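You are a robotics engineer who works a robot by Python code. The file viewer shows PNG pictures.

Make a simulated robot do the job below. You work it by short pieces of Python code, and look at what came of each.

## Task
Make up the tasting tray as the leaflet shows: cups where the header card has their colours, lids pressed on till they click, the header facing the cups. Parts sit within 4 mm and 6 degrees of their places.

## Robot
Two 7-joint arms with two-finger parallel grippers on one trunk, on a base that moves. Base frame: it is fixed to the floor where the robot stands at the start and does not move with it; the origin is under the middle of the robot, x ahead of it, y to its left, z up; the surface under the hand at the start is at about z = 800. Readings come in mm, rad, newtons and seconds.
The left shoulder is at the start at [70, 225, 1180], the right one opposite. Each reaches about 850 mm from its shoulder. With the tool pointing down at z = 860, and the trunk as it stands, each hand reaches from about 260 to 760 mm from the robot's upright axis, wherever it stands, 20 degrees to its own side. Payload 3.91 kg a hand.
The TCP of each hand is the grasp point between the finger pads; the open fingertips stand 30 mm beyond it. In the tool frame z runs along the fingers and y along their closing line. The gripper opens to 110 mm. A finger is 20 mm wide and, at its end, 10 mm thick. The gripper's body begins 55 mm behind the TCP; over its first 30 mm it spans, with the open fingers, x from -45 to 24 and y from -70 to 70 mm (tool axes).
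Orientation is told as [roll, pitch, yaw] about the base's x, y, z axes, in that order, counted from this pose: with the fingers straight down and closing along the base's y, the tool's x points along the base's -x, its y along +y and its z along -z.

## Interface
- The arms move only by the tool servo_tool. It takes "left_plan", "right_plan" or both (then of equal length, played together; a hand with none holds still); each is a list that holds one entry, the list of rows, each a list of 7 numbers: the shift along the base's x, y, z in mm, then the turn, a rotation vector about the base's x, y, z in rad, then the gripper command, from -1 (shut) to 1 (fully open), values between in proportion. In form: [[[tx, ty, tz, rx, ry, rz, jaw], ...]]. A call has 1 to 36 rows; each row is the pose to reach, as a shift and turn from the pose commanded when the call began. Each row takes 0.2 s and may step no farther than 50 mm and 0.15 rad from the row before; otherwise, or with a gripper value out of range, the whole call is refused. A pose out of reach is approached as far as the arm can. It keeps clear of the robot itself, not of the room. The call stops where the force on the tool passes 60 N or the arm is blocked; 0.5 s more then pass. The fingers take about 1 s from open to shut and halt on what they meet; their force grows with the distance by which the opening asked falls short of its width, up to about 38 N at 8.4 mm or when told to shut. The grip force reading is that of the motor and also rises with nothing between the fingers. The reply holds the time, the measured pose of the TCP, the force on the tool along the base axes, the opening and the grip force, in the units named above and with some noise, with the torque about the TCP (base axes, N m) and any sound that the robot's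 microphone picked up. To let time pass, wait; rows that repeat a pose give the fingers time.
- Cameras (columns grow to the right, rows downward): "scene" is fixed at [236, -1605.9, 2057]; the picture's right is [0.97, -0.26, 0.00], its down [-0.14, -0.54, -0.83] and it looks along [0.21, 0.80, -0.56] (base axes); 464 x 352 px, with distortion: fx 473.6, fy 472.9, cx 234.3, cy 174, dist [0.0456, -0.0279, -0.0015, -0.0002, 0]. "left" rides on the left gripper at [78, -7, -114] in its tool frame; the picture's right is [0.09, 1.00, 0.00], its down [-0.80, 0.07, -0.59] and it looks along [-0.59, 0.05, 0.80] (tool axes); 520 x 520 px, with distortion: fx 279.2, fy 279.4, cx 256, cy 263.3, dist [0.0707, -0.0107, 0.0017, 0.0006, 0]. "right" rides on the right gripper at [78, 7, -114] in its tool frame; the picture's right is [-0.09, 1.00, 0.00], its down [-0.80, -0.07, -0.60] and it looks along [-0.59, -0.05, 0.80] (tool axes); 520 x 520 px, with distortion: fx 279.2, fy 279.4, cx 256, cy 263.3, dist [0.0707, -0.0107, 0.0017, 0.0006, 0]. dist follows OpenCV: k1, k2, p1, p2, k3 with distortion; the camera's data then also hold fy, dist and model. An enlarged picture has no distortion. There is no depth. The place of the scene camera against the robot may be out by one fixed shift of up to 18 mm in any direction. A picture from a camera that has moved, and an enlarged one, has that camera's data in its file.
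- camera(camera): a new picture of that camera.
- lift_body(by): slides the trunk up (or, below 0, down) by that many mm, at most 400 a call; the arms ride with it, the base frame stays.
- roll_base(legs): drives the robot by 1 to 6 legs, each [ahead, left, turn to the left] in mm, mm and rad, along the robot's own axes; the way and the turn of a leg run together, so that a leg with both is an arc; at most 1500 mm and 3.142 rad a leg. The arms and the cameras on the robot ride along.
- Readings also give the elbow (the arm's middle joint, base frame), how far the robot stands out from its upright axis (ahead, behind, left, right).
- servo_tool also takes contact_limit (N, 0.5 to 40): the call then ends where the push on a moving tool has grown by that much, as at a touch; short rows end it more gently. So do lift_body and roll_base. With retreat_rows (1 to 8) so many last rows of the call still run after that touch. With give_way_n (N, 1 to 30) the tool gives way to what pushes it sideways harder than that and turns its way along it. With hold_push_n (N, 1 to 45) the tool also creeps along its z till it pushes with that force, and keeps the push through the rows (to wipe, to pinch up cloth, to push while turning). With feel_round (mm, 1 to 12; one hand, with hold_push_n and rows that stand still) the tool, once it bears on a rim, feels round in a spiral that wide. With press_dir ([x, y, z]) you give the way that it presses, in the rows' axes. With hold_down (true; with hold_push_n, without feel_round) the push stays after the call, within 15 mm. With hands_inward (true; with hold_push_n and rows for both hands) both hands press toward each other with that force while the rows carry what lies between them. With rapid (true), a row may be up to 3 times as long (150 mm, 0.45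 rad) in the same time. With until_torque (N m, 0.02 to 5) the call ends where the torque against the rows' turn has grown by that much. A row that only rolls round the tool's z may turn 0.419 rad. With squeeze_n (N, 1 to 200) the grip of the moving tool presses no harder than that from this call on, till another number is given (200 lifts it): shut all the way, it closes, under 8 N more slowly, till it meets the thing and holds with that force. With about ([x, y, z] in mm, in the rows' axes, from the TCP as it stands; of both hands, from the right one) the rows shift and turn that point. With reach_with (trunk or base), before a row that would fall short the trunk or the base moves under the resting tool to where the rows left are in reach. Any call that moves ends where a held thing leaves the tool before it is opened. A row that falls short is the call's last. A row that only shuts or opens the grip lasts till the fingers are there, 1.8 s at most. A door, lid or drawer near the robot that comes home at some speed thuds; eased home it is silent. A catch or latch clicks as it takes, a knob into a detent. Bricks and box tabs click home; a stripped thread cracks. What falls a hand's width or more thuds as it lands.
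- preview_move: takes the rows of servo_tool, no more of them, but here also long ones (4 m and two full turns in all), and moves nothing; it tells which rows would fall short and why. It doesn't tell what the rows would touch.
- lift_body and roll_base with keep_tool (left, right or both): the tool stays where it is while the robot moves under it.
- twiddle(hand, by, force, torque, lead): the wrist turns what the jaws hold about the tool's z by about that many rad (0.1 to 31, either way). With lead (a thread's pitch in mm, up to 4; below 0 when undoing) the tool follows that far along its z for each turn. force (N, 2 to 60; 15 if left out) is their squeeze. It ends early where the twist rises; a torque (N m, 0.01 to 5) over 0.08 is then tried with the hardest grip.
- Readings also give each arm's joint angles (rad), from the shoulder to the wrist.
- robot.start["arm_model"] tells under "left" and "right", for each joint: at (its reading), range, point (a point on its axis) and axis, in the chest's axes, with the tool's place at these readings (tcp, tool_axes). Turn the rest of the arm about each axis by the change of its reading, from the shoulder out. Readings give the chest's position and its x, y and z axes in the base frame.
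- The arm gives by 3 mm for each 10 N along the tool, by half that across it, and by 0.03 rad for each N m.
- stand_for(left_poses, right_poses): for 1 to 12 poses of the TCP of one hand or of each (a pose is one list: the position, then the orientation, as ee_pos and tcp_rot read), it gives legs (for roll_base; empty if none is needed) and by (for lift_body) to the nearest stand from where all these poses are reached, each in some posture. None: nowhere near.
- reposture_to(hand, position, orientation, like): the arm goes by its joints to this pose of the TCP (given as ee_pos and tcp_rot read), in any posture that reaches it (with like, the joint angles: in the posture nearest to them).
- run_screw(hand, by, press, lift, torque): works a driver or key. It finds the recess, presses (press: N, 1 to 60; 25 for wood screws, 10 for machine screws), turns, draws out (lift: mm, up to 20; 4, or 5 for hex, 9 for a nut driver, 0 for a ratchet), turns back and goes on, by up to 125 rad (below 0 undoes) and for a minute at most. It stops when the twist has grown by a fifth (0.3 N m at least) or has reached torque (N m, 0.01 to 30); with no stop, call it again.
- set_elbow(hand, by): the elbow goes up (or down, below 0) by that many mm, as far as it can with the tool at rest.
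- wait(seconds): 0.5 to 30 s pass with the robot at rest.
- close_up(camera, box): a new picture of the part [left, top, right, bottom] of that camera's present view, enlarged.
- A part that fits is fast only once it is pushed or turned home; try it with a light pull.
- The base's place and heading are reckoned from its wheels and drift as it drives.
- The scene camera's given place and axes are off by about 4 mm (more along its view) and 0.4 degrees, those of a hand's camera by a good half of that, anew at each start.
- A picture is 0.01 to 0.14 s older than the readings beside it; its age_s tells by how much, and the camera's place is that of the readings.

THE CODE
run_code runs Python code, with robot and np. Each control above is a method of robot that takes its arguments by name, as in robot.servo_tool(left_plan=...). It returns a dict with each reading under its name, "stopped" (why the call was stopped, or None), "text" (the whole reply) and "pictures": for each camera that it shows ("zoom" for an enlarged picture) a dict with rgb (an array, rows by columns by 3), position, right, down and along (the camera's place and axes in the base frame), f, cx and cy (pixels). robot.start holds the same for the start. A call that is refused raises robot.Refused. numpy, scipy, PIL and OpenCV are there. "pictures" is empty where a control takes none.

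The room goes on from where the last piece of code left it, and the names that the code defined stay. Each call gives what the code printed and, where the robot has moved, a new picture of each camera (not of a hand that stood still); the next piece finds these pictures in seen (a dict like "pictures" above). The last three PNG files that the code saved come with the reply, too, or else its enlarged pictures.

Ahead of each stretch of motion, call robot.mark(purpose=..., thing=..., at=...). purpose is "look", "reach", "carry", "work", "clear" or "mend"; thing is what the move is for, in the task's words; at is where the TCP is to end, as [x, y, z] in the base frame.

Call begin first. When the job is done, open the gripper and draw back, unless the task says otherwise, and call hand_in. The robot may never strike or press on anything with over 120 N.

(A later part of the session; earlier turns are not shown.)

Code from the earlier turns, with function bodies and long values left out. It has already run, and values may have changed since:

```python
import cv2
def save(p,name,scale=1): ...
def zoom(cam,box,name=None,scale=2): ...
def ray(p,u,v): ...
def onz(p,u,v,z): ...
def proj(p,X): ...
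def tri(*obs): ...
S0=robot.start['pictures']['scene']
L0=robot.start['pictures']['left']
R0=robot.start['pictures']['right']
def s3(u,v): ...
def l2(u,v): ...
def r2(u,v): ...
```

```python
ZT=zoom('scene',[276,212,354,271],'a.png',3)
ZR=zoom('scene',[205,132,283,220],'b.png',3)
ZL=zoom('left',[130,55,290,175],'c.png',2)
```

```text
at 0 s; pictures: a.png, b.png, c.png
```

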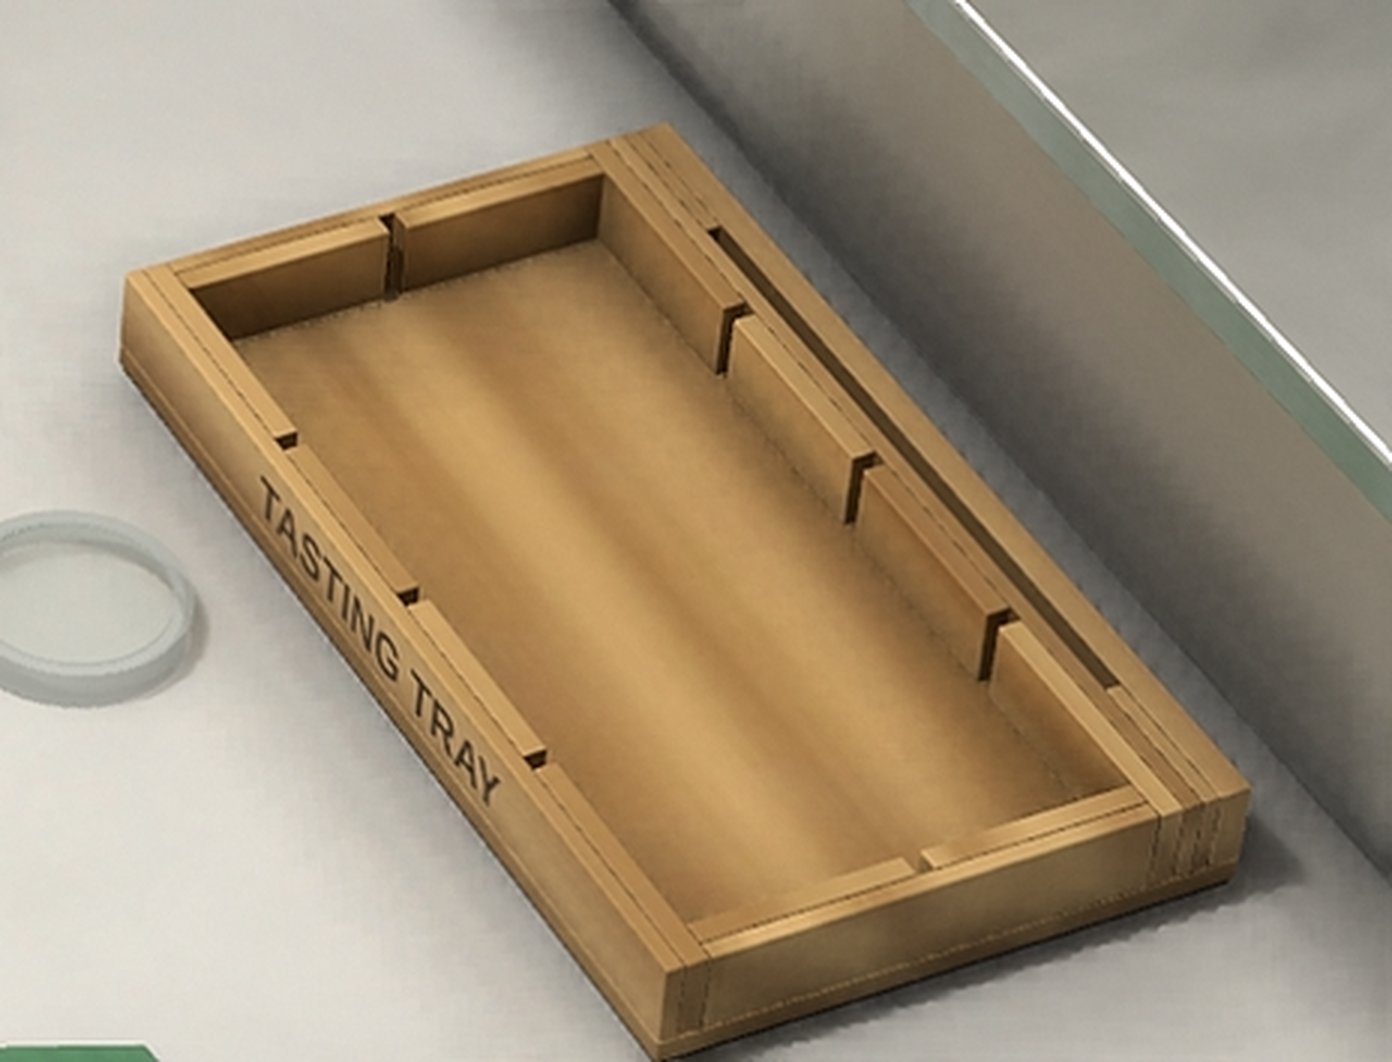

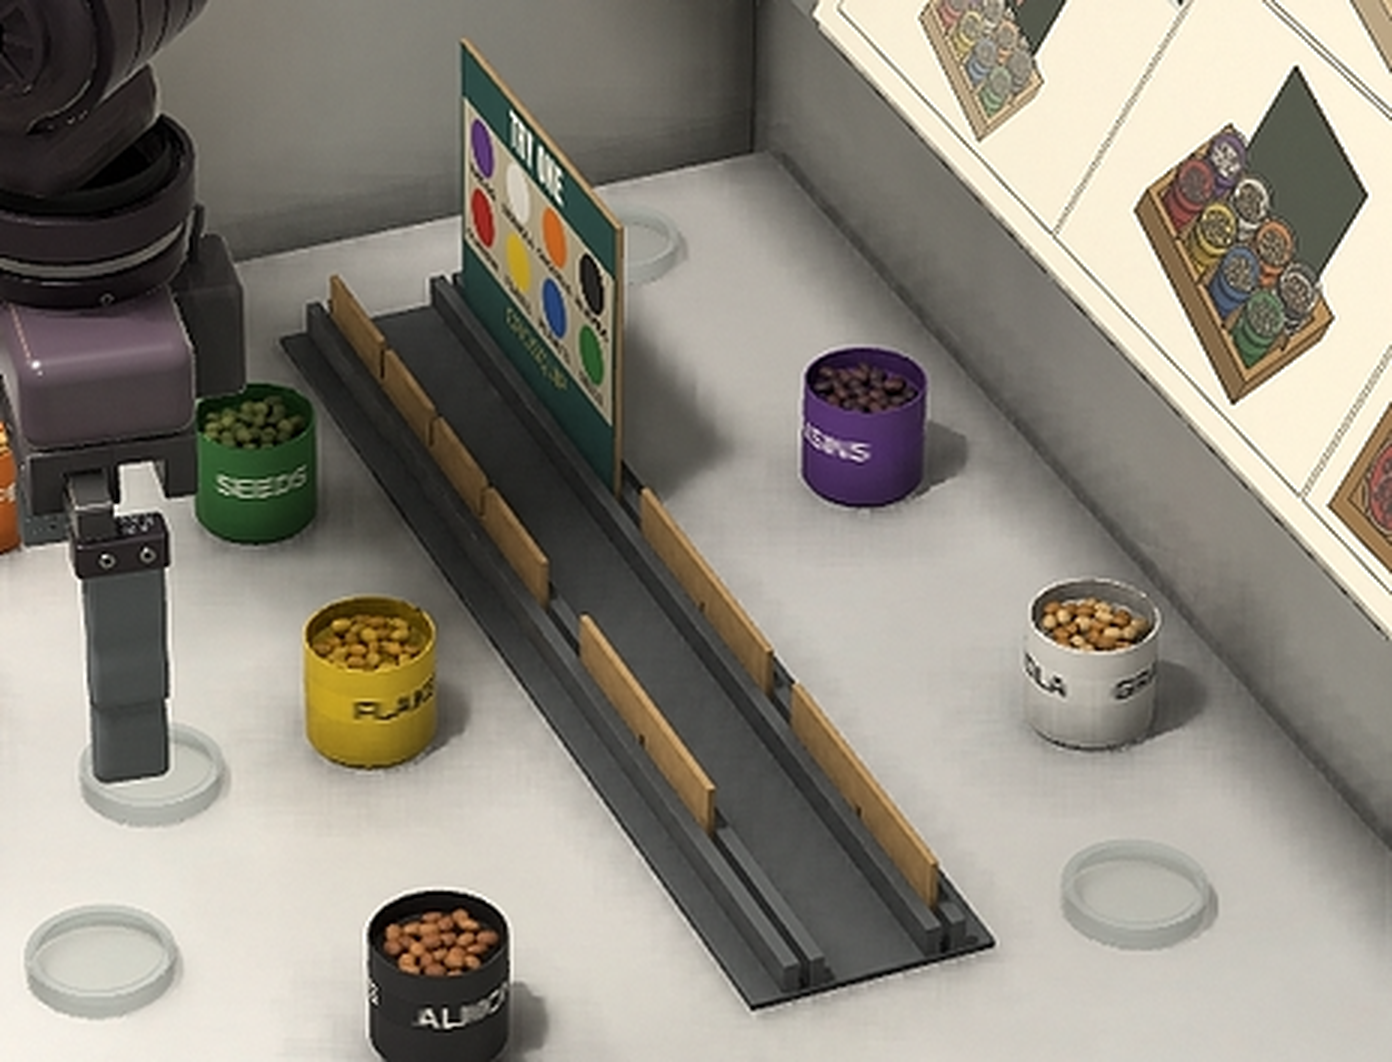

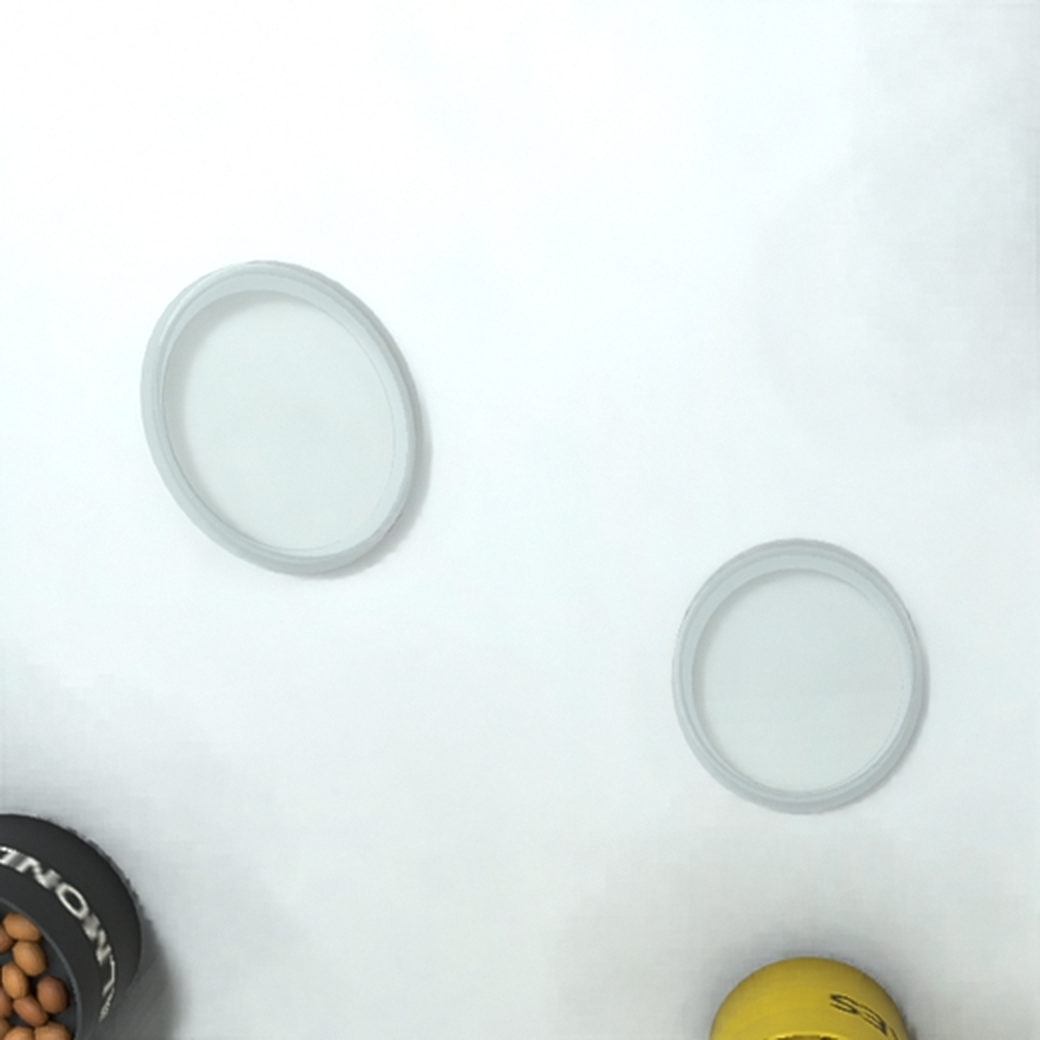

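```python
ZL1=zoom('left',[140,205,310,305],'a.png',2.5)
ZR1=zoom('right',[345,195,520,305],'b.png',2.5)
ZL2=zoom('left',[265,205,430,320],'c.png',2.5)
print(ZL1['rgb'].shape,ZR1['rgb'].shape,ZL2['rgb'].shape)
```

```text
(520, 520, 3) (520, 520, 3) (520, 520, 3)
at 0 s; pictures: a.png, b.png, c.png
```

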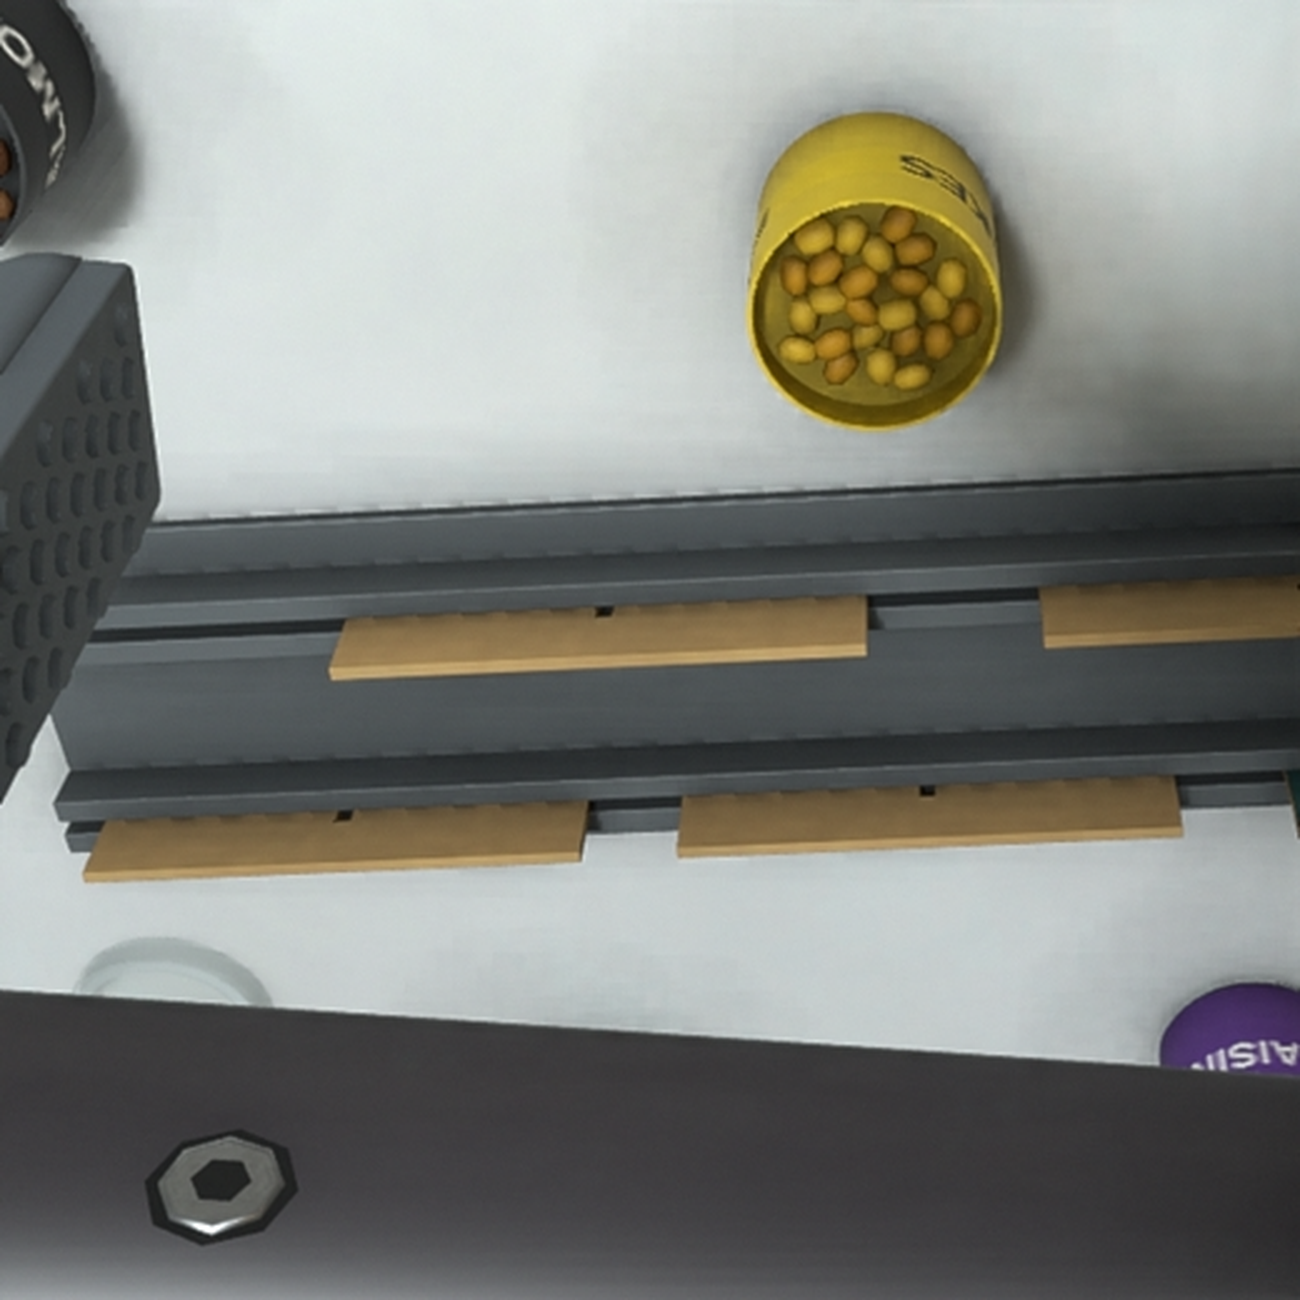

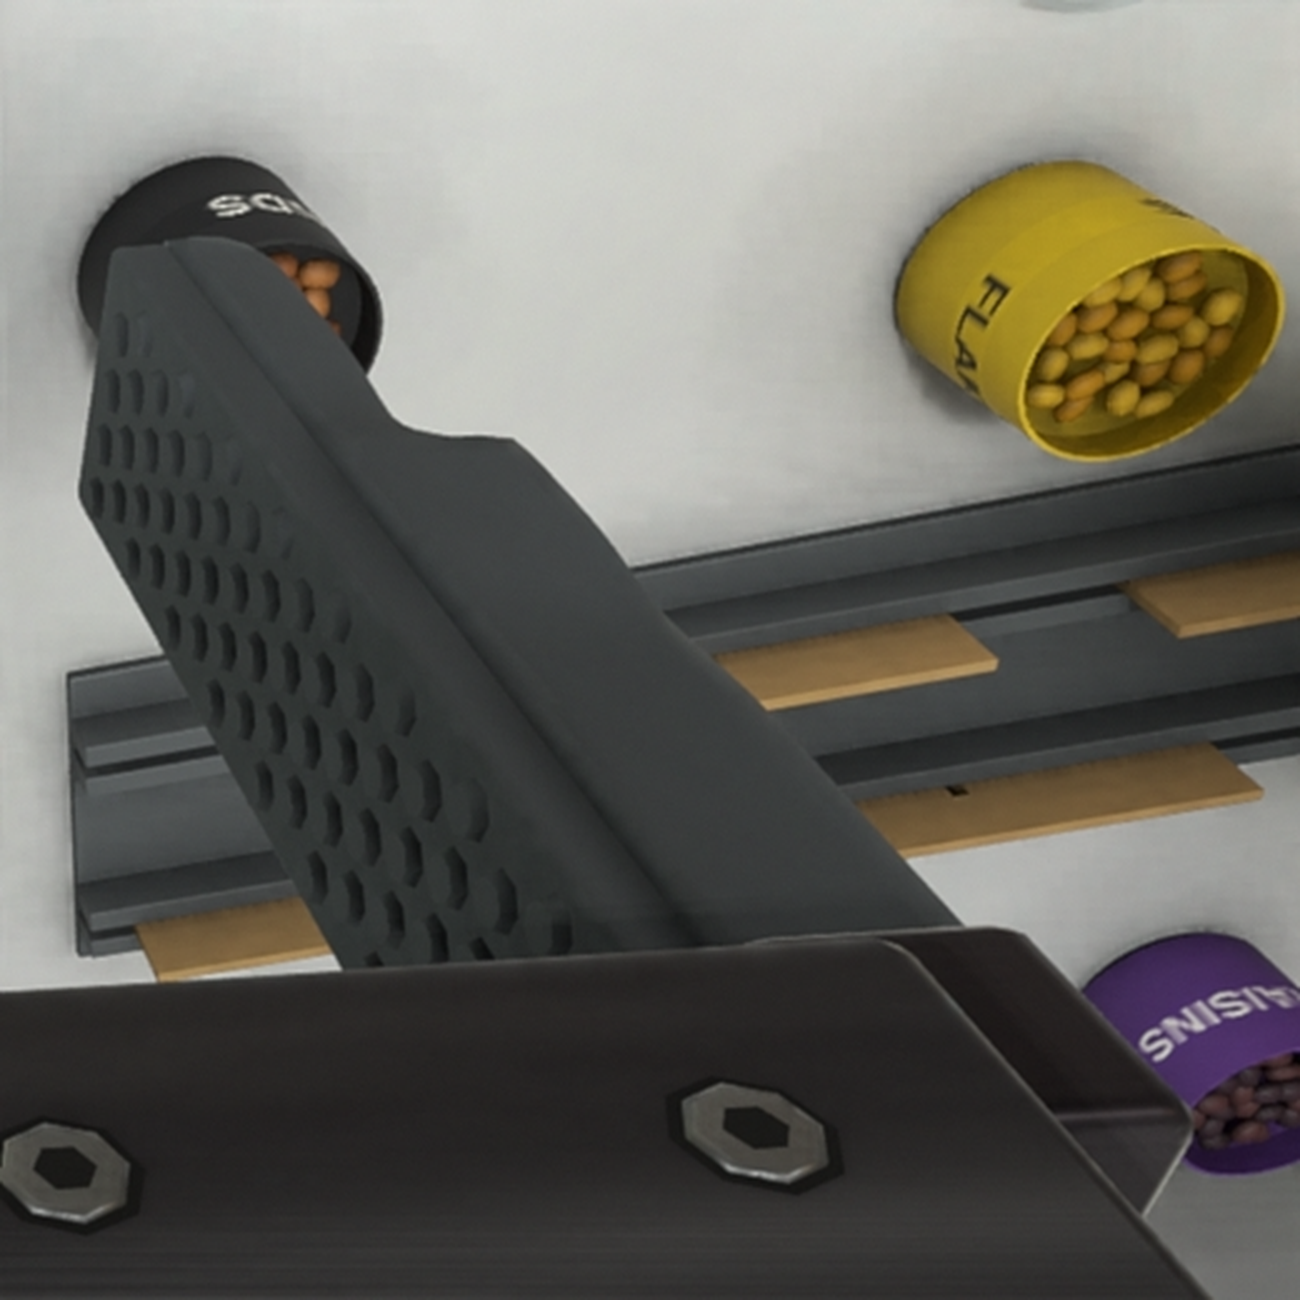

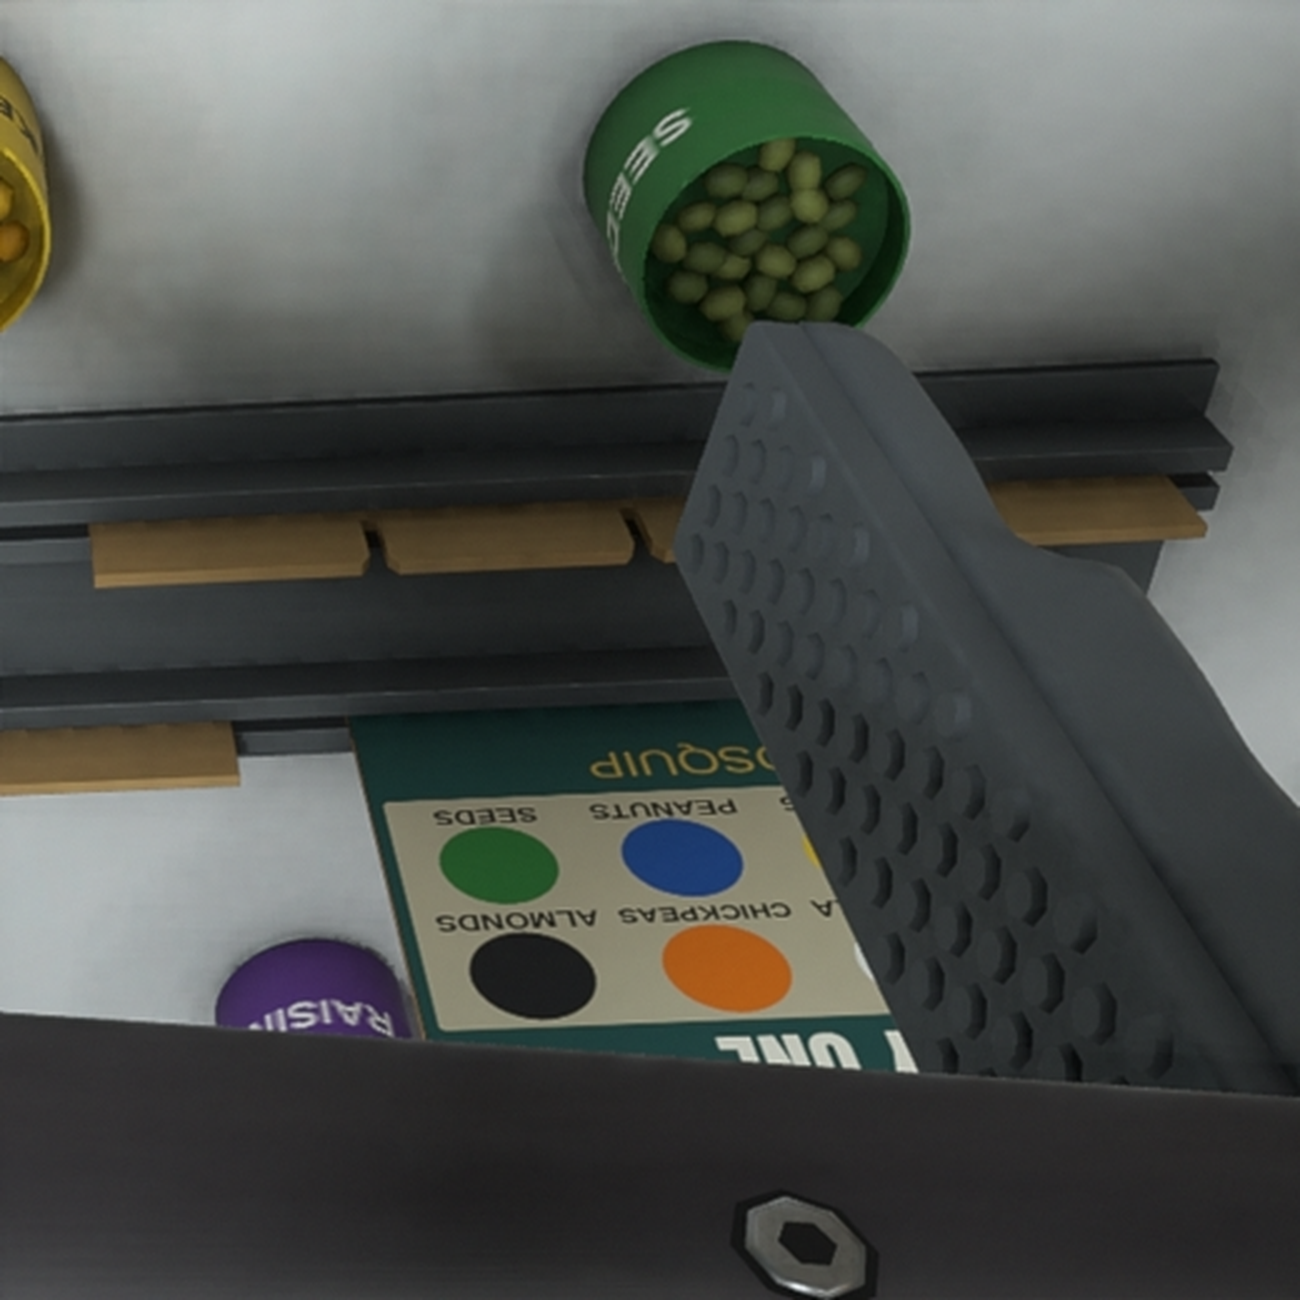

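```python
def P(p,u,v,s): return (p,(u+.5)/s-.5,(v+.5)/s-.5)
# top, far corners
pairs={'sA_left':(P(ZL1,866,656,2.5),P(ZR1,997,668,2.5),P(ZR,587,616,3)),
'long_right':(P(ZL1,1046,647,2.5),P(ZR1,1180,638,2.5),P(ZR,549,559,3)),
'sB_left':(P(ZL1,1182,836,2.5),P(ZR1,1263,798,2.5),P(ZR,648,488,3)),
}
for k,(a,b,c) in pairs.items():
    X,e=tri(a,b); o,d=ray(*c); M=np.eye(3)-np.outer(d,d)
    print(k,X,e,'scene shift',M@(X-o))
def shifted(p,s):
    q=dict(p); q['position']=np.array(p['position'])+np.array(s); return q
```

```text
sA_left [676.89  93.53 832.29] [1.3356360324479883, 1.3356360324480303] scene shift [-12.67   5.69   3.17]
long_right [671.9  132.72 831.79] [0.9852554372051185, 0.9852554372050423] scene shift [-13.35   5.13   2.36]
sB_left [721.64 171.31 832.52] [1.2415127378220705, 1.2415127378221091] scene shift [-13.04   6.06   3.45]
at 0 s; pictures: none, as the robot has not moved
```

```python
SH=np.array([-13.,5.5,3.])
zt=shifted(ZT,SH); zr=shifted(ZR,SH); s0=shifted(S0,SH)
def height(p,top,bot,zb,s):
    B=onz(*P(p,*bot,s),zb); o,d=ray(*P(p,*top,s))
    t=np.linalg.lstsq(d[:2,None],(B-o)[:2],rcond=None)[0][0]
    return B,(o+t*d)[2]
ZTAB=794
print('tray h',height(zt,(128,272),(120,365),ZTAB,3),height(zt,(1251,789),(1238,878),ZTAB,3))
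print('rack base',tri(P(ZR1,67,675,2.5),P(zr,751,1005,3)),tri(P(ZL2,1217,360,2.5),P(zr,279,339,3)))
ZTOP=822
T={'FL':(128,272),'BL':(666,123),'BR':(1251,789),'FR':(667,972),'iFL':(189,290),'iBL':(603,175),'slotL':(392,217),'slotR':(913,853),'f1':(287,438),'f2':(408,595),'f3':(537,758),'b1':(735,312),'b2':(865,462),'b3':(1000,617),'hL':(714,231),'hR':(1114,686)}
TP={k:onz(*P(zt,*v,3),ZTOP) for k,v in T.items()}
ev=(TP['FL']-TP['FR']+TP['BL']-TP['BR']);ev/=np.linalg.norm(ev);eu=np.array([ev[1],-ev[0],0]);c=(TP['slotL']+TP['slotR'])/2
print('tray ang',np.degrees(np.arctan2(eu[1],eu[0])),c)
for k,v in TP.items(): print(k,v,np.array([(v-c)@eu,(v-c)@ev]))
for k,v in dict(longL=(335,276),longR=(546,559),aL=(585,616),aR=(712,786),bL=(646,488),bR=(771,648),cL=(796,685),cR=(936,863)).items(): print(k,onz(*P(zr,*v,3),832))
print('header',height(zr,(620,227),(617,497),808,3),height(zr,(464,39),(463,283),808,3))
print('cup yellow',height(zr,(370,673),(370,768),ZTAB,3))
print('shelf',onz(*P(zr,772,152,3),ZTAB),onz(*P(zr,1392,850,3),ZTAB),onz(*P(zt,610,0,3),ZTAB),onz(*P(zt,1392,878,3),ZTAB))
for z in (880,900,920,940): print(z,onz(*P(zt,960,0,3),z),onz(*P(zt,1392,455,3),z),onz(*P(s0,957,606,3),z),onz(*P(s0,764,398,3),z))
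print('lid8',onz(*P(zr,620,240,3),802))
```

```text
tray h (array([ 787.55, -239.56,  794.  ]), np.float64(821.4394991786032)) (array([ 959.27, -454.34,  794.  ]), np.float64(819.3393510967733))
rack base (array([ 680.66, -110.48,  802.71]), [1.0273456031567874, 1.027345603156902]) (array([618.22, 368.74, 796.45]), [0.14123000628100793, 0.14123000628081056])
tray ang 7.79672239237377 [ 866.57 -346.68  822.  ]
FL [ 787.51 -240.26  822.  ] [-63.89 116.16]
BL [ 924.64 -222.41  822.  ] [ 74.39 115.25]
BR [ 957.2  -456.48  822.  ] [  74.9  -121.08]
FR [ 819.07 -474.5   822.  ] [ -64.4  -120.19]
iFL [ 798.6  -249.61  822.  ] [-54.18 105.39]
iBL [ 903.51 -236.03  822.  ] [ 51.61 104.61]
slotL [ 851.7  -237.57  822.  ] [  0.07 110.12]
slotR [ 881.44 -455.79  822.  ] [  -0.07 -110.12]
f1 [ 802.18 -301.91  822.  ] [-57.73  53.09]
f2 [ 809.33 -355.91  822.  ] [-57.96  -1.38]
f3 [ 817.1  -409.63  822.  ] [-57.55 -55.66]
b1 [ 913.63 -288.01  822.  ] [54.59 51.75]
b2 [ 921.19 -341.71  822.  ] [54.79 -2.48]
b3 [ 928.8  -394.82  822.  ] [ 55.12 -56.13]
hL [ 920.14 -260.85  822.  ] [64.72 77.77]
hR [ 943.07 -420.64  822.  ] [ 65.76 -83.65]
longL [639.54 354.6  832.  ]
longR [671.3  133.98 832.  ]
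aL [675.88  93.71 832.  ]
aR [692.5  -20.79 832.  ]
bL [720.96 171.04 832.  ]
bR [737.3   55.92 832.  ]
cL [739.5   30.98 832.  ]
cR [756.28 -84.68 832.  ]
header (array([717.96, 202.45, 808.  ]), np.float64(931.9640187748355)) (array([698.  , 373.65, 808.  ]), np.float64(924.1373180444753))
cup yellow (array([587.26,  71.54, 794.  ]), np.float64(837.3669652576591))
shelf [860.17 466.82 794.  ] [935.75 -73.11 794.  ] [ 945.62 -144.77  794.  ] [ 990.56 -462.66  794.  ]
880 [ 971.92 -263.71  880.  ] [ 995.33 -426.86  880.  ] [ 956.21 -190.91  880.  ] [872.29 439.47 880.  ]
900 [ 959.23 -286.37  900.  ] [ 982.24 -446.75  900.  ] [ 943.78 -214.8   900.  ] [861.28 404.89 900.  ]
920 [ 946.53 -309.03  920.  ] [ 969.15 -466.64  920.  ] [ 931.36 -238.69  920.  ] [850.28 370.32 920.  ]
940 [ 933.84 -331.68  940.  ] [ 956.06 -486.53  940.  ] [ 918.93 -262.58  940.  ] [839.27 335.75 940.  ]
lid8 [772.94 399.67 802.  ]
at 0 s; pictures: none, as the robot has not moved
```

```python
from scipy.spatial.transform import Rotation as Rot
from scipy.optimize import least_squares
AM=robot.start['arm_model']
def rodr(a,t):
    K=np.array([[0,-a[2],a[1]],[a[2],0,-a[0]],[-a[1],a[0],0]])
    return np.eye(3)+np.sin(t)*K+(1-np.cos(t))*K@K
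AMn={h:dict(at=np.array(m['at']),rng=np.array(m['range']),pt=np.array(m['point']),ax=np.array(m['axis'])/np.linalg.norm(m['axis'],axis=1)[:,None],tcp=np.array(m['tcp']),R=np.array(m['tool_axes']).T) for h,m in AM.items()}
def fk(h,q):
    m=AMn[h];R=np.eye(3);t=np.zeros(3);pts=[];axs=[]
    for i in range(7):
        pts.append(R@m['pt'][i]+t);axs.append(R@m['ax'][i])
        Ri=rodr(m['ax'][i],q[i]-m['at'][i]);ti=m['pt'][i]-Ri@m['pt'][i]
        t=R@ti+t;R=R@Ri
    return R@m['tcp']+t,R@m['R'],np.array(pts),np.array(axs)
R_DOWN=np.diag([-1.,1,-1])
def Rz(a): return rodr(np.array([0,0,1.]),a)
def ik(h,p,R,q0,margin=0.06,iters=80):
    m=AMn[h];q=np.array(q0,float);lo=m['rng'][:,0]+margin;hi=m['rng'][:,1]-margin
    lo=lo.copy();lo[3]=0.25
    for it in range(iters):
        x,Rx,pts,axs=fk(h,q)
        e=np.r_[p-x,200*Rot.from_matrix(R@Rx.T).as_rotvec()]
        if np.linalg.norm(e)<0.3: return q,True
        J=np.r_[np.cross(axs,x-pts).T,200*axs.T]
        free=np.ones(7,bool)
        for _ in range(3):
            Jf=J*free
            dq=Jf.T@np.linalg.solve(Jf@Jf.T+100*np.eye(6),e)
            bad=((q<=lo+1e-9)&(dq<0))|((q>=hi-1e-9)&(dq>0))
            if not (bad&free).any(): break
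            free&=~bad
        s=np.abs(dq).max()
        if s>0.3: dq*=0.3/s
        q=np.clip(q+dq,lo,hi)
    return q,False
for h in AMn:
    x,R,pts,axs=fk(h,AMn[h]['at']);print(h,np.linalg.norm(np.diff(pts,axis=0),axis=1),np.linalg.norm(pts[3]-pts[1]),np.linalg.norm(pts[5]-pts[3]))
# reach map, left arm, chest frame, TCP z=-320 (trunk as is, TCP z 860)
for dz in (-400,-330,-260):
  print('dz',dz)
  for x in range(750,50,-50):
    s=''
    for y in range(700,-550,-50):
        q,ok=ik('left',np.array([x,y,dz]),R_DOWN,AMn['left']['at'])
        s+= ('%3d'%int(round(q[6]*10)) if ok else '  .')
    print('%4d'%x,s)
  print('    ',''.join('%3d'%(y//50) for y in range(700,-550,-50)))
```

```text
left [ 70.    89.99 211.02 285.65  74.99  55.  ] 300.7236771522987 303.1374935569666
right [ 70.    89.96 210.96 285.69  75.03  55.  ] 300.6391358422918 316.70437319367727
dz -400
 750   .  .  .  .  .  .  .  .  .  .  .  .  .  .  .  .  .  .  .  .  .  .  .  .  .
 700   .  .  .  .  .  .  .  .  .  .  .  .  .  .  .  .  .  .  .  .  .  .  .  .  .
 650   .  .  .  .  .  .  .  . 22 22 23 24  .  .  .  .  .  .  .  .  .  .  .  .  .
 600   .  .  .  .  . 19 20 21 22 23 24 25 25 26 26  .  .  .  .  .  .  .  .  .  .
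 550   .  .  . 18 19 20 21 22 23 24 25 26 27 27 28 28  .  .  .  .  .  .  .  .  .
 500   .  . 17 18 19 20 21 22 24 25 26 27 28 28 29 28 28  .  .  .  .  .  .  .  .
 450   . 15 16 17 19 20 21 23 24 25 27 28 28 29 29 29 28  .  .  .  .  .  .  .  .
 400  14 15 16 17 18 20 21 23 24 26 27 28 29 29 29 29 29 29  .  .  .  .  .  .  .
 350  13 14 15 16 17 19 21 22 24 26 28 29 29  .  .  .  .  .  .  .  .  .  .  .  .
 300  12 12 13 14 16 18 20 22 24 26 28 29  .  .  .  .  .  .  .  .  .  .  .  .  .
 250  10 11 12 14 15 17 19 21 23 26 28  .  .  .  .  .  .  .  .  .  .  .  .  .  .
 200   9 10 12 13 14 16 18 20 22 25 28  .  .  .  .  .  .  .  .  .  .  .  .  .  .
 150   8  9 11 12 13 14 16 18  .  .  .  .  .  .  .  .  .  .  .  .  .  .  .  .  .
 100   7  9 10 11 12 13 13  .  .  .  .  .  .  .  .  . 19 20 21  .  .  .  .  .  .
      14 13 12 11 10  9  8  7  6  5  4  3  2  1  0 -1 -2 -3 -4 -5 -6 -7 -8 -9-10
dz -330
 750   .  .  .  .  .  .  .  .  .  .  .  .  .  .  .  .  .  .  .  .  .  .  .  .  .
 700   .  .  .  .  .  .  .  .  .  .  .  .  .  .  .  .  .  .  .  .  .  .  .  .  .
 650   .  .  .  .  .  .  . 20 21 22 23 24 24  .  .  .  .  .  .  .  .  .  .  .  .
 600   .  .  .  . 17 19 20 21 22 23 24 25 26 26 26  .  .  .  .  .  .  .  .  .  .
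 550   .  .  . 17 18 19 21 22 23 24 25 26 27 27 28 28  .  .  .  .  .  .  .  .  .
 500   .  . 16 17 18 20 21 22 24 25 26 27 28 29 29 29 28  .  .  .  .  .  .  .  .
 450   . 14 15 17 18 20 21 23 24 25 27 28 29 29 29 29 29 29  .  .  .  .  .  .  .
 400  12 14 15 16 18 19 21 23 24 26 28 29 29  .  .  .  .  .  .  .  .  .  .  .  .
 350  12 13 14 15 17 19 21 23 25 27 28 29  .  .  .  .  .  .  .  .  .  .  .  .  .
 300  10 12 14 15 17 19 20 22 25 27 29  .  .  .  .  .  .  .  .  .  .  .  .  .  .
 250  10 11 13 15 16 18 20 22  .  .  .  .  .  .  .  .  .  .  .  .  .  .  .  .  .
 200   9 11 12 14 15 17 19  .  .  .  .  .  .  .  .  .  .  .  .  .  .  .  .  .  .
 150   9 10 11 13 14 16  .  .  .  .  .  .  .  .  .  .  .  .  .  .  .  .  .  .  .
 100   8  . 10 11 13 14  .  .  .  .  .  .  .  .  .  .  .  .  .  .  .  .  .  .  .
      14 13 12 11 10  9  8  7  6  5  4  3  2  1  0 -1 -2 -3 -4 -5 -6 -7 -8 -9-10
dz -260
 750   .  .  .  .  .  .  .  .  .  .  .  .  .  .  .  .  .  .  .  .  .  .  .  .  .
 700   .  .  .  .  .  .  .  .  .  .  .  .  .  .  .  .  .  .  .  .  .  .  .  .  .
 650   .  .  .  .  .  .  . 20 21 22 22 23 24  .  .  .  .  .  .  .  .  .  .  .  .
 600   .  .  .  . 16 18 20 21 22 23 24 25 25 26 26  .  .  .  .  .  .  .  .  .  .
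 550   .  .  . 16 17 19 20 22 23 24 25 26 27 27 28 28  .  .  .  .  .  .  .  .  .
 500   .  . 14 16 18 19 21 22 23 25 26 27 28 29 29 29 29  .  .  .  .  .  .  .  .
 450   . 13 15 16 18 19 21 23 24 26 27 28 29 29  .  .  . 29  .  .  .  .  .  .  .
 400  11 13  .  .  .  . 21 23 25 26 28 29  .  .  .  .  .  .  .  .  .  .  .  .  .
 350   .  .  .  .  .  .  .  . 25 27 29  .  .  .  .  .  .  .  .  .  .  .  .  .  .
 300   .  . 14 16 18  .  .  .  .  .  .  .  .  .  .  .  .  .  .  .  .  .  .  .  .
 250  11 12 14 15 17 19  .  .  .  .  .  .  .  .  .  .  .  .  .  .  .  .  .  .  .
 200  10 12 13 15  . 18  .  .  .  .  .  .  .  .  .  .  .  .  .  .  .  .  .  .  .
 150   . 11 12  .  .  .  .  .  .  .  .  .  .  .  .  .  .  .  .  .  .  .  .  .  .
 100   . 10  .  .  .  .  .  .  .  .  .  .  .  .  .  .  .  .  .  .  .  .  .  .  .
      14 13 12 11 10  9  8  7  6  5  4  3  2  1  0 -1 -2 -3 -4 -5 -6 -7 -8 -9-10
at 0 s; pictures: none, as the robot has not moved
```

```python
TA=np.radians(8.0)
def uv(x,y): return np.array([x*np.cos(TA)+y*np.sin(TA),-x*np.sin(TA)+y*np.cos(TA)])
def xy(u,v): return np.array([u*np.cos(TA)-v*np.sin(TA),u*np.sin(TA)+v*np.cos(TA)])
print('chest bottom',[ (lambda o,d:o+d*(-155-o[1])/d[1])(*ray(*P(s0,u,v,3))) for u,v in ((175,605),(318,585))])
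D=np.radians
# (name,u,v,z,yaws rel. table)
Lposes=[('long',683,151,850,[-90]),('longT',810,-464,850,[-90]),('sA',682,-59,850,[-90]),('sB',738,11,850,[-90]),('sC',737,-131,850,[-90]),
('sT1',810,-410,850,[-180]),('sT3',810,-519,850,[-180]),('purple',841,92,860,[-45]),('white',849,-86,860,[-45]),('orange',505,191,860,[-45]),('black',557,-169,860,[-45]),
('red',428,86,860,[-45]),('yellow',598,7,860,[-45]),('green',610,160,860,[-45]),('c1',836,-384,865,[-45]),('c4',836,-547,865,[-45]),('c8',781,-547,865,[-45]),('c5',781,-384,865,[-45])]
def tochest(st,u,v,z,yaw):
    su,sv,sh,dz=st
    p=Rz(-sh)@np.array([u-su,v-sv,z-(1179.4+dz)])-np.array([5.3,0,0])
    return p,Rz(D(yaw)-sh)@R_DOWN
def test(h,st,poses,up=70):
    bad=[];qs={}
    for n,u,v,z,yaws in poses:
        good=False
        for yw in yaws:
            p,R=tochest(st,u,v,z,yw)
            q0=AMn[h]['at'].copy();q0[6]=2.4+(1 if h=='left' else -1)*(D(yw)-st[2])
            q0[6]=np.clip(q0[6],-2.8,2.8)
            q,ok=ik(h,p,R,q0,iters=40)
            if ok: q2,ok=ik(h,p+[0,0,up],R,q,iters=30)
            if ok: good=True;qs[n]=q;break
        if not good: bad.append(n)
    return bad,qs
import time;t=time.time()
for sh in (0,-10,-20,-30):
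  for su0,sv0 in ((380,-200),(410,-200),(380,-240),(410,-240),(420,-150)):
    ax=np.array([su0,sv0,0])-Rz(D(sh))@np.array([70,225,0])
    for dz in (0,60):
        st=(ax[0],ax[1],D(sh),dz);print(sh,su0,sv0,dz,ax[:2],test('left',st,Lposes)[0])
print(time.time()-t)
```

```text
chest bottom [array([ -31.57, -155.  , 1048.6 ]), array([ 130.12, -155.  , 1046.93])]
0 380 -200 0 [ 310. -425.] ['sA', 'black', 'c4']
0 380 -200 60 [ 310. -425.] ['black', 'c4']
0 410 -200 0 [ 340. -425.] ['sA', 'sB', 'black', 'red']
0 410 -200 60 [ 340. -425.] ['black']
0 380 -240 0 [ 310. -465.] ['long', 'sA', 'black']
0 380 -240 60 [ 310. -465.] ['black']
0 410 -240 0 [ 340. -465.] ['sB', 'black', 'red']
0 410 -240 60 [ 340. -465.] ['black']
0 420 -150 0 [ 350. -375.] ['sA', 'orange', 'black', 'red', 'yellow', 'c4', 'c8']
0 420 -150 60 [ 350. -375.] ['black', 'red', 'c4', 'c8']
-10 380 -200 0 [ 271.99 -409.43] ['sB', 'orange', 'black', 'red']
-10 380 -200 60 [ 271.99 -409.43] ['black']
-10 410 -200 0 [ 301.99 -409.43] ['orange', 'black', 'red']
-10 410 -200 60 [ 301.99 -409.43] ['black']
-10 380 -240 0 [ 271.99 -449.43] ['black', 'red']
-10 380 -240 60 [ 271.99 -449.43] ['black']
-10 410 -240 0 [ 301.99 -449.43] ['sC', 'orange', 'black']
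-10 410 -240 60 [ 301.99 -449.43] ['black']
-10 420 -150 0 [ 311.99 -359.43] ['black', 'red', 'yellow']
-10 420 -150 60 [ 311.99 -359.43] ['black', 'red', 'c4']
-20 380 -200 0 [ 237.27 -387.49] ['sC', 'purple', 'orange', 'black', 'red']
-20 380 -200 60 [ 237.27 -387.49] ['black']
-20 410 -200 0 [ 267.27 -387.49] ['sC', 'purple', 'orange', 'black', 'green']
-20 410 -200 60 [ 267.27 -387.49] ['black']
-20 380 -240 0 [ 237.27 -427.49] ['orange', 'black']
-20 380 -240 60 [ 237.27 -427.49] ['black']
-20 410 -240 0 [ 267.27 -427.49] ['purple', 'white', 'orange', 'black']
-20 410 -240 60 [ 267.27 -427.49] ['black']
-20 420 -150 0 [ 277.27 -337.49] ['sC', 'purple', 'orange', 'black', 'red', 'yellow', 'green']
-20 420 -150 60 [ 277.27 -337.49] ['black', 'red']
-30 380 -200 0 [ 206.88 -359.86] ['purple', 'white', 'orange', 'black', 'red', 'green']
-30 380 -200 60 [ 206.88 -359.86] ['black']
-30 410 -200 0 [ 236.88 -359.86] ['white', 'black', 'green']
-30 410 -200 60 [ 236.88 -359.86] ['black']
-30 380 -240 0 [ 206.88 -399.86] ['purple', 'white', 'orange', 'black', 'red', 'green']
-30 380 -240 60 [ 206.88 -399.86] ['black', 'green']
-30 410 -240 0 [ 236.88 -399.86] ['orange', 'black', 'red', 'green']
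-30 410 -240 60 [ 236.88 -399.86] ['black']
-30 420 -150 0 [ 246.88 -309.86] ['long', 'white', 'black', 'red', 'yellow']
-30 420 -150 60 [ 246.88 -309.86] ['black']
3.1068878173828125
at 0 s; pictures: none, as the robot has not moved
```

```python
def rpy2R(r): return Rot.from_euler('xyz',r).as_matrix()@R_DOWN
def prev(h,st,seq,verbose=True):
    p0=np.array(robot.start[h+'_ee_pos']);rows=[]
    for (u,v,z,yw) in seq:
        p=Rz(-st[2])@np.array([u-st[0],v-st[1],z-st[3]])
        rows.append([*(p-p0),0,0,D(yw)-st[2],0])
    return rows
st=(267,-387,D(-20),60)
rows=prev('left',st,[(683,151,920,-90),(683,151,850,-90),(683,151,920,-90),(810,-464,920,-90),(810,-464,850,-90),(810,-464,920,-90),(557,-169,920,-45),(557,-169,860,-45)])
r=robot.preview_move(left_plan=[rows]);print(r['text']);print({k:v for k,v in r.items() if k not in('text','pictures')})
def pose(u,v,z,yw): return [*xy(u,v),z,0,0,TA+D(yw)]
r=robot.stand_for(left_poses=[pose(u,v,z,y[0]) for n,u,v,z,y in Lposes if n in('long','longT','sA','sC','sT3','purple','orange','black','red','green','c4','c8')]);print(r['text'])
```

```text
left hand would fall short: row 1, 2, 3, 4, 7, 8 (row 1: joint 3, 5 at its end (1 is at the shoulder); short by 386.0 mm and 0.698 rad; another posture of the arm reaches the last pose; with reach_with the robot looks for a place from which the rows are in reach)
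{'stopped': None, 'left hand would fall short': 'row 1, 2, 3, 4, 7, 8 (row 1: joint 3, 5 at its end (1 is at the shoulder); short by 386.0 mm and 0.698 rad; another posture of the arm reaches the last pose; with reach_with the robot looks for a place from which the rows are in reach)'}
legs: [[300.0, -300.0, 0.0], [0.0, 0.0, -0.524]]
by: 100.0
at 0 s; pictures: scene
```

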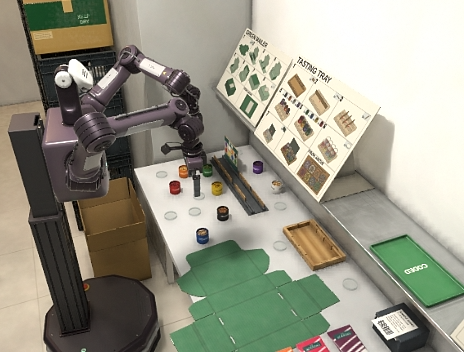

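```python
rng=np.random.default_rng(0)
def sols(h,p,R,n=150):
    m=AMn[h];out=[]
    for i in range(n):
        q0=rng.uniform(m['rng'][:,0],m['rng'][:,1])
        q,ok=ik(h,p,R,q0,margin=0.02,iters=60)
        if ok and not any(np.abs(q-o).max()<0.35 for o in out): out.append(q)
    return out
def marg(h,q):
    m=AMn[h];return np.minimum(q-m['rng'][:,0],m['rng'][:,1]-q)
for p in ([550,0,-390],[500,400,-390],[300,250,-390],[330,550,-390]):
    print(p)
    for q in sorted(sols('left',np.array(p,float),Rz(D(-50))@R_DOWN),key=lambda q:q[0]):
        x,R,pts,axs=fk('left',q);print('  ',q,'elbow',pts[3].round(0),'marg %.2f j%d'%(marg('left',q).min(),marg('left',q).argmin()+1))
```

```text
[550, 0, -390]
   [ 0.51 -0.23 -0.32  1.18 -0.2  -1.75 -0.28] elbow [ 226.  150. -243.] marg 0.17 j2
   [ 0.52 -0.22 -0.42  1.18  0.16 -1.75 -0.56] elbow [ 226.  152. -243.] marg 0.18 j2
   [ 0.56 -0.22 -0.52  1.13  0.58 -1.75 -0.9 ] elbow [ 235.  149. -236.] marg 0.18 j2
   [ 0.58 -0.27 -0.16  1.08 -0.8  -1.75  0.2 ] elbow [ 240.  143. -230.] marg 0.13 j2
   [ 0.71 -0.33 -0.56  0.83  1.35 -1.71 -1.6 ] elbow [ 262.  117. -200.] marg 0.07 j2
   [ 0.75 -0.26 -0.09  0.82 -1.38 -1.7   0.75] elbow [ 278.  146. -197.] marg 0.09 j5
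   [ 1.37 -0.01 -1.7   0.84 -1.35 -0.06  1.56] elbow [359. 203. -60.] marg 0.12 j5
   [ 1.58 -0.07 -2.16  0.98 -1.07  0.33  1.82] elbow [364. 189.  -7.] marg 0.33 j2
   [ 1.76 -0.18 -2.54  1.11 -0.68  0.57  2.17] elbow [356. 160.  40.] marg 0.03 j3
[500, 400, -390]
   [-1.13  2.5   0.22  1.48 -0.51  0.43  1.54] elbow [294. 401.  87.] marg 0.02 j1
   [ 0.29  0.17  0.27  1.5   0.28 -1.85 -1.45] elbow [ 171.  281. -276.] marg 0.16 j6
   [ 0.35  0.06  0.5   1.49 -0.42 -1.85 -0.97] elbow [ 184.  255. -275.] marg 0.15 j6
   [ 0.36  0.32 -0.02  1.39  1.03 -1.93 -1.97] elbow [ 185.  320. -259.] marg 0.08 j6
   [ 0.51 -0.01  0.77  1.36 -1.16 -1.96 -0.45] elbow [ 226.  237. -254.] marg 0.04 j6
   [ 1.06  0.99 -1.21  1.27 -1.42 -0.23  0.91] elbow [226. 467. -81.] marg 0.05 j5
   [ 1.41  1.01 -1.77  1.33 -1.23 -0.    1.03] elbow [239. 469. -31.] marg 0.23 j5
   [ 1.43 -0.26  1.79  1.32  1.29 -0.06  2.78] elbow [357. 167. -44.] marg 0.14 j2
   [ 1.67 -0.17  2.18  1.4   1.    0.2   2.58] elbow [364. 192.  21.] marg 0.23 j2
   [ 1.87  0.84 -2.54  1.43 -0.85  0.29  1.29] elbow [269. 443.  45.] marg 0.02 j3
   [1.88 0.02 2.55 1.47 0.61 0.4  2.31] elbow [356. 243.  77.] marg 0.02 j3
[300, 250, -390]
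   [-1.13  2.24  0.48  2.28 -0.82 -0.22  1.83] elbow [247. 456.  67.] marg 0.02 j1
   [-0.47 -0.04  0.09  2.31  0.   -1.84 -0.98] elbow [ -51.  214. -277.] marg 0.17 j6
   [-0.4   0.36 -0.22  2.28  0.81 -1.9  -1.3 ] elbow [ -26.  328. -268.] marg 0.11 j6
   [-0.36 -0.37  0.37  2.29 -0.69 -1.88 -0.69] elbow [ -15.  123. -271.] marg 0.03 j2
   [-0.26  0.6  -0.45  2.24  1.24 -1.98 -1.45] elbow [  18.  388. -248.] marg 0.02 j6
   [ 0.72  1.18 -1.14  2.22 -1.45 -0.46  1.64] elbow [158. 497. -92.] marg 0.02 j5
   [ 1.12  1.21 -1.59  2.24 -1.31 -0.39  1.67] elbow [178. 500. -54.] marg 0.16 j5
   [ 1.59  1.15 -2.13  2.25 -1.13 -0.32  1.72] elbow [203. 493.  -8.] marg 0.26 j4
   [ 1.89  1.02 -2.5   2.27 -0.95 -0.26  1.79] elbow [230. 475.  38.] marg 0.07 j3
[330, 550, -390]
   [-1.13  1.51  0.74  1.59 -1.18 -0.03  0.66] elbow [ 67. 526. -16.] marg 0.02 j1
   [-0.95  2.52 -0.62  1.71  0.21  0.35  1.51] elbow [268. 410. 125.] marg 0.04 j2
   [-0.68  2.17 -0.42  1.71 -0.36  0.33  1.16] elbow [182. 478. 116.] marg 0.39 j2
   [-0.62  1.41  0.34  1.56 -1.29 -0.13  0.6 ] elbow [ 57. 523. -44.] marg 0.18 j5
   [-0.47  1.91 -0.32  1.67 -0.74  0.23  0.92] elbow [124. 511.  74.] marg 0.66 j2
   [-0.03  0.39  0.52  1.63  1.   -1.99 -2.38] elbow [  76.  349. -274.] marg 0.02 j6
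   [ 0.02  0.23  0.71  1.7   0.5  -1.91 -2.07] elbow [  89.  307. -288.] marg 0.10 j6
   [ 0.09  0.14  0.86  1.72  0.05 -1.89 -1.79] elbow [ 107.  282. -292.] marg 0.12 j6
   [ 0.14  1.64 -0.65  1.61 -1.06  0.05  0.73] elbow [ 80. 526.  12.] marg 0.40 j5
   [ 0.2   0.08  1.03  1.7  -0.44 -1.9  -1.49] elbow [ 137.  266. -289.] marg 0.11 j6
   [ 0.32  0.06  1.17  1.66 -0.82 -1.95 -1.25] elbow [ 167.  261. -281.] marg 0.06 j6
   [ 0.65  1.62 -1.12  1.6  -1.11  0.02  0.7 ] elbow [ 75. 526.   2.] marg 0.36 j5
   [ 1.15  1.61 -1.6   1.6  -1.13  0.    0.69] elbow [ 72. 527.  -4.] marg 0.34 j5
   [ 1.28  0.07  1.71  1.53  1.44 -0.28  2.24] elbow [350. 268. -87.] marg 0.02 j5
   [ 1.58  1.62 -2.    1.6  -1.15 -0.01  0.68] elbow [ 70. 526.  -8.] marg 0.32 j5
   [1.85 0.32 2.25 1.66 0.78 0.21 1.87] elbow [338. 335.  67.] marg 0.32 j3
   [2.15 0.58 2.49 1.71 0.29 0.34 1.56] elbow [279. 400. 121.] marg 0.08 j3
   [ 2.17  1.65 -2.55  1.59 -1.2  -0.05  0.65] elbow [ 65. 526. -20.] marg 0.02 j3
at 0 s; pictures: none, as the robot has not moved
```

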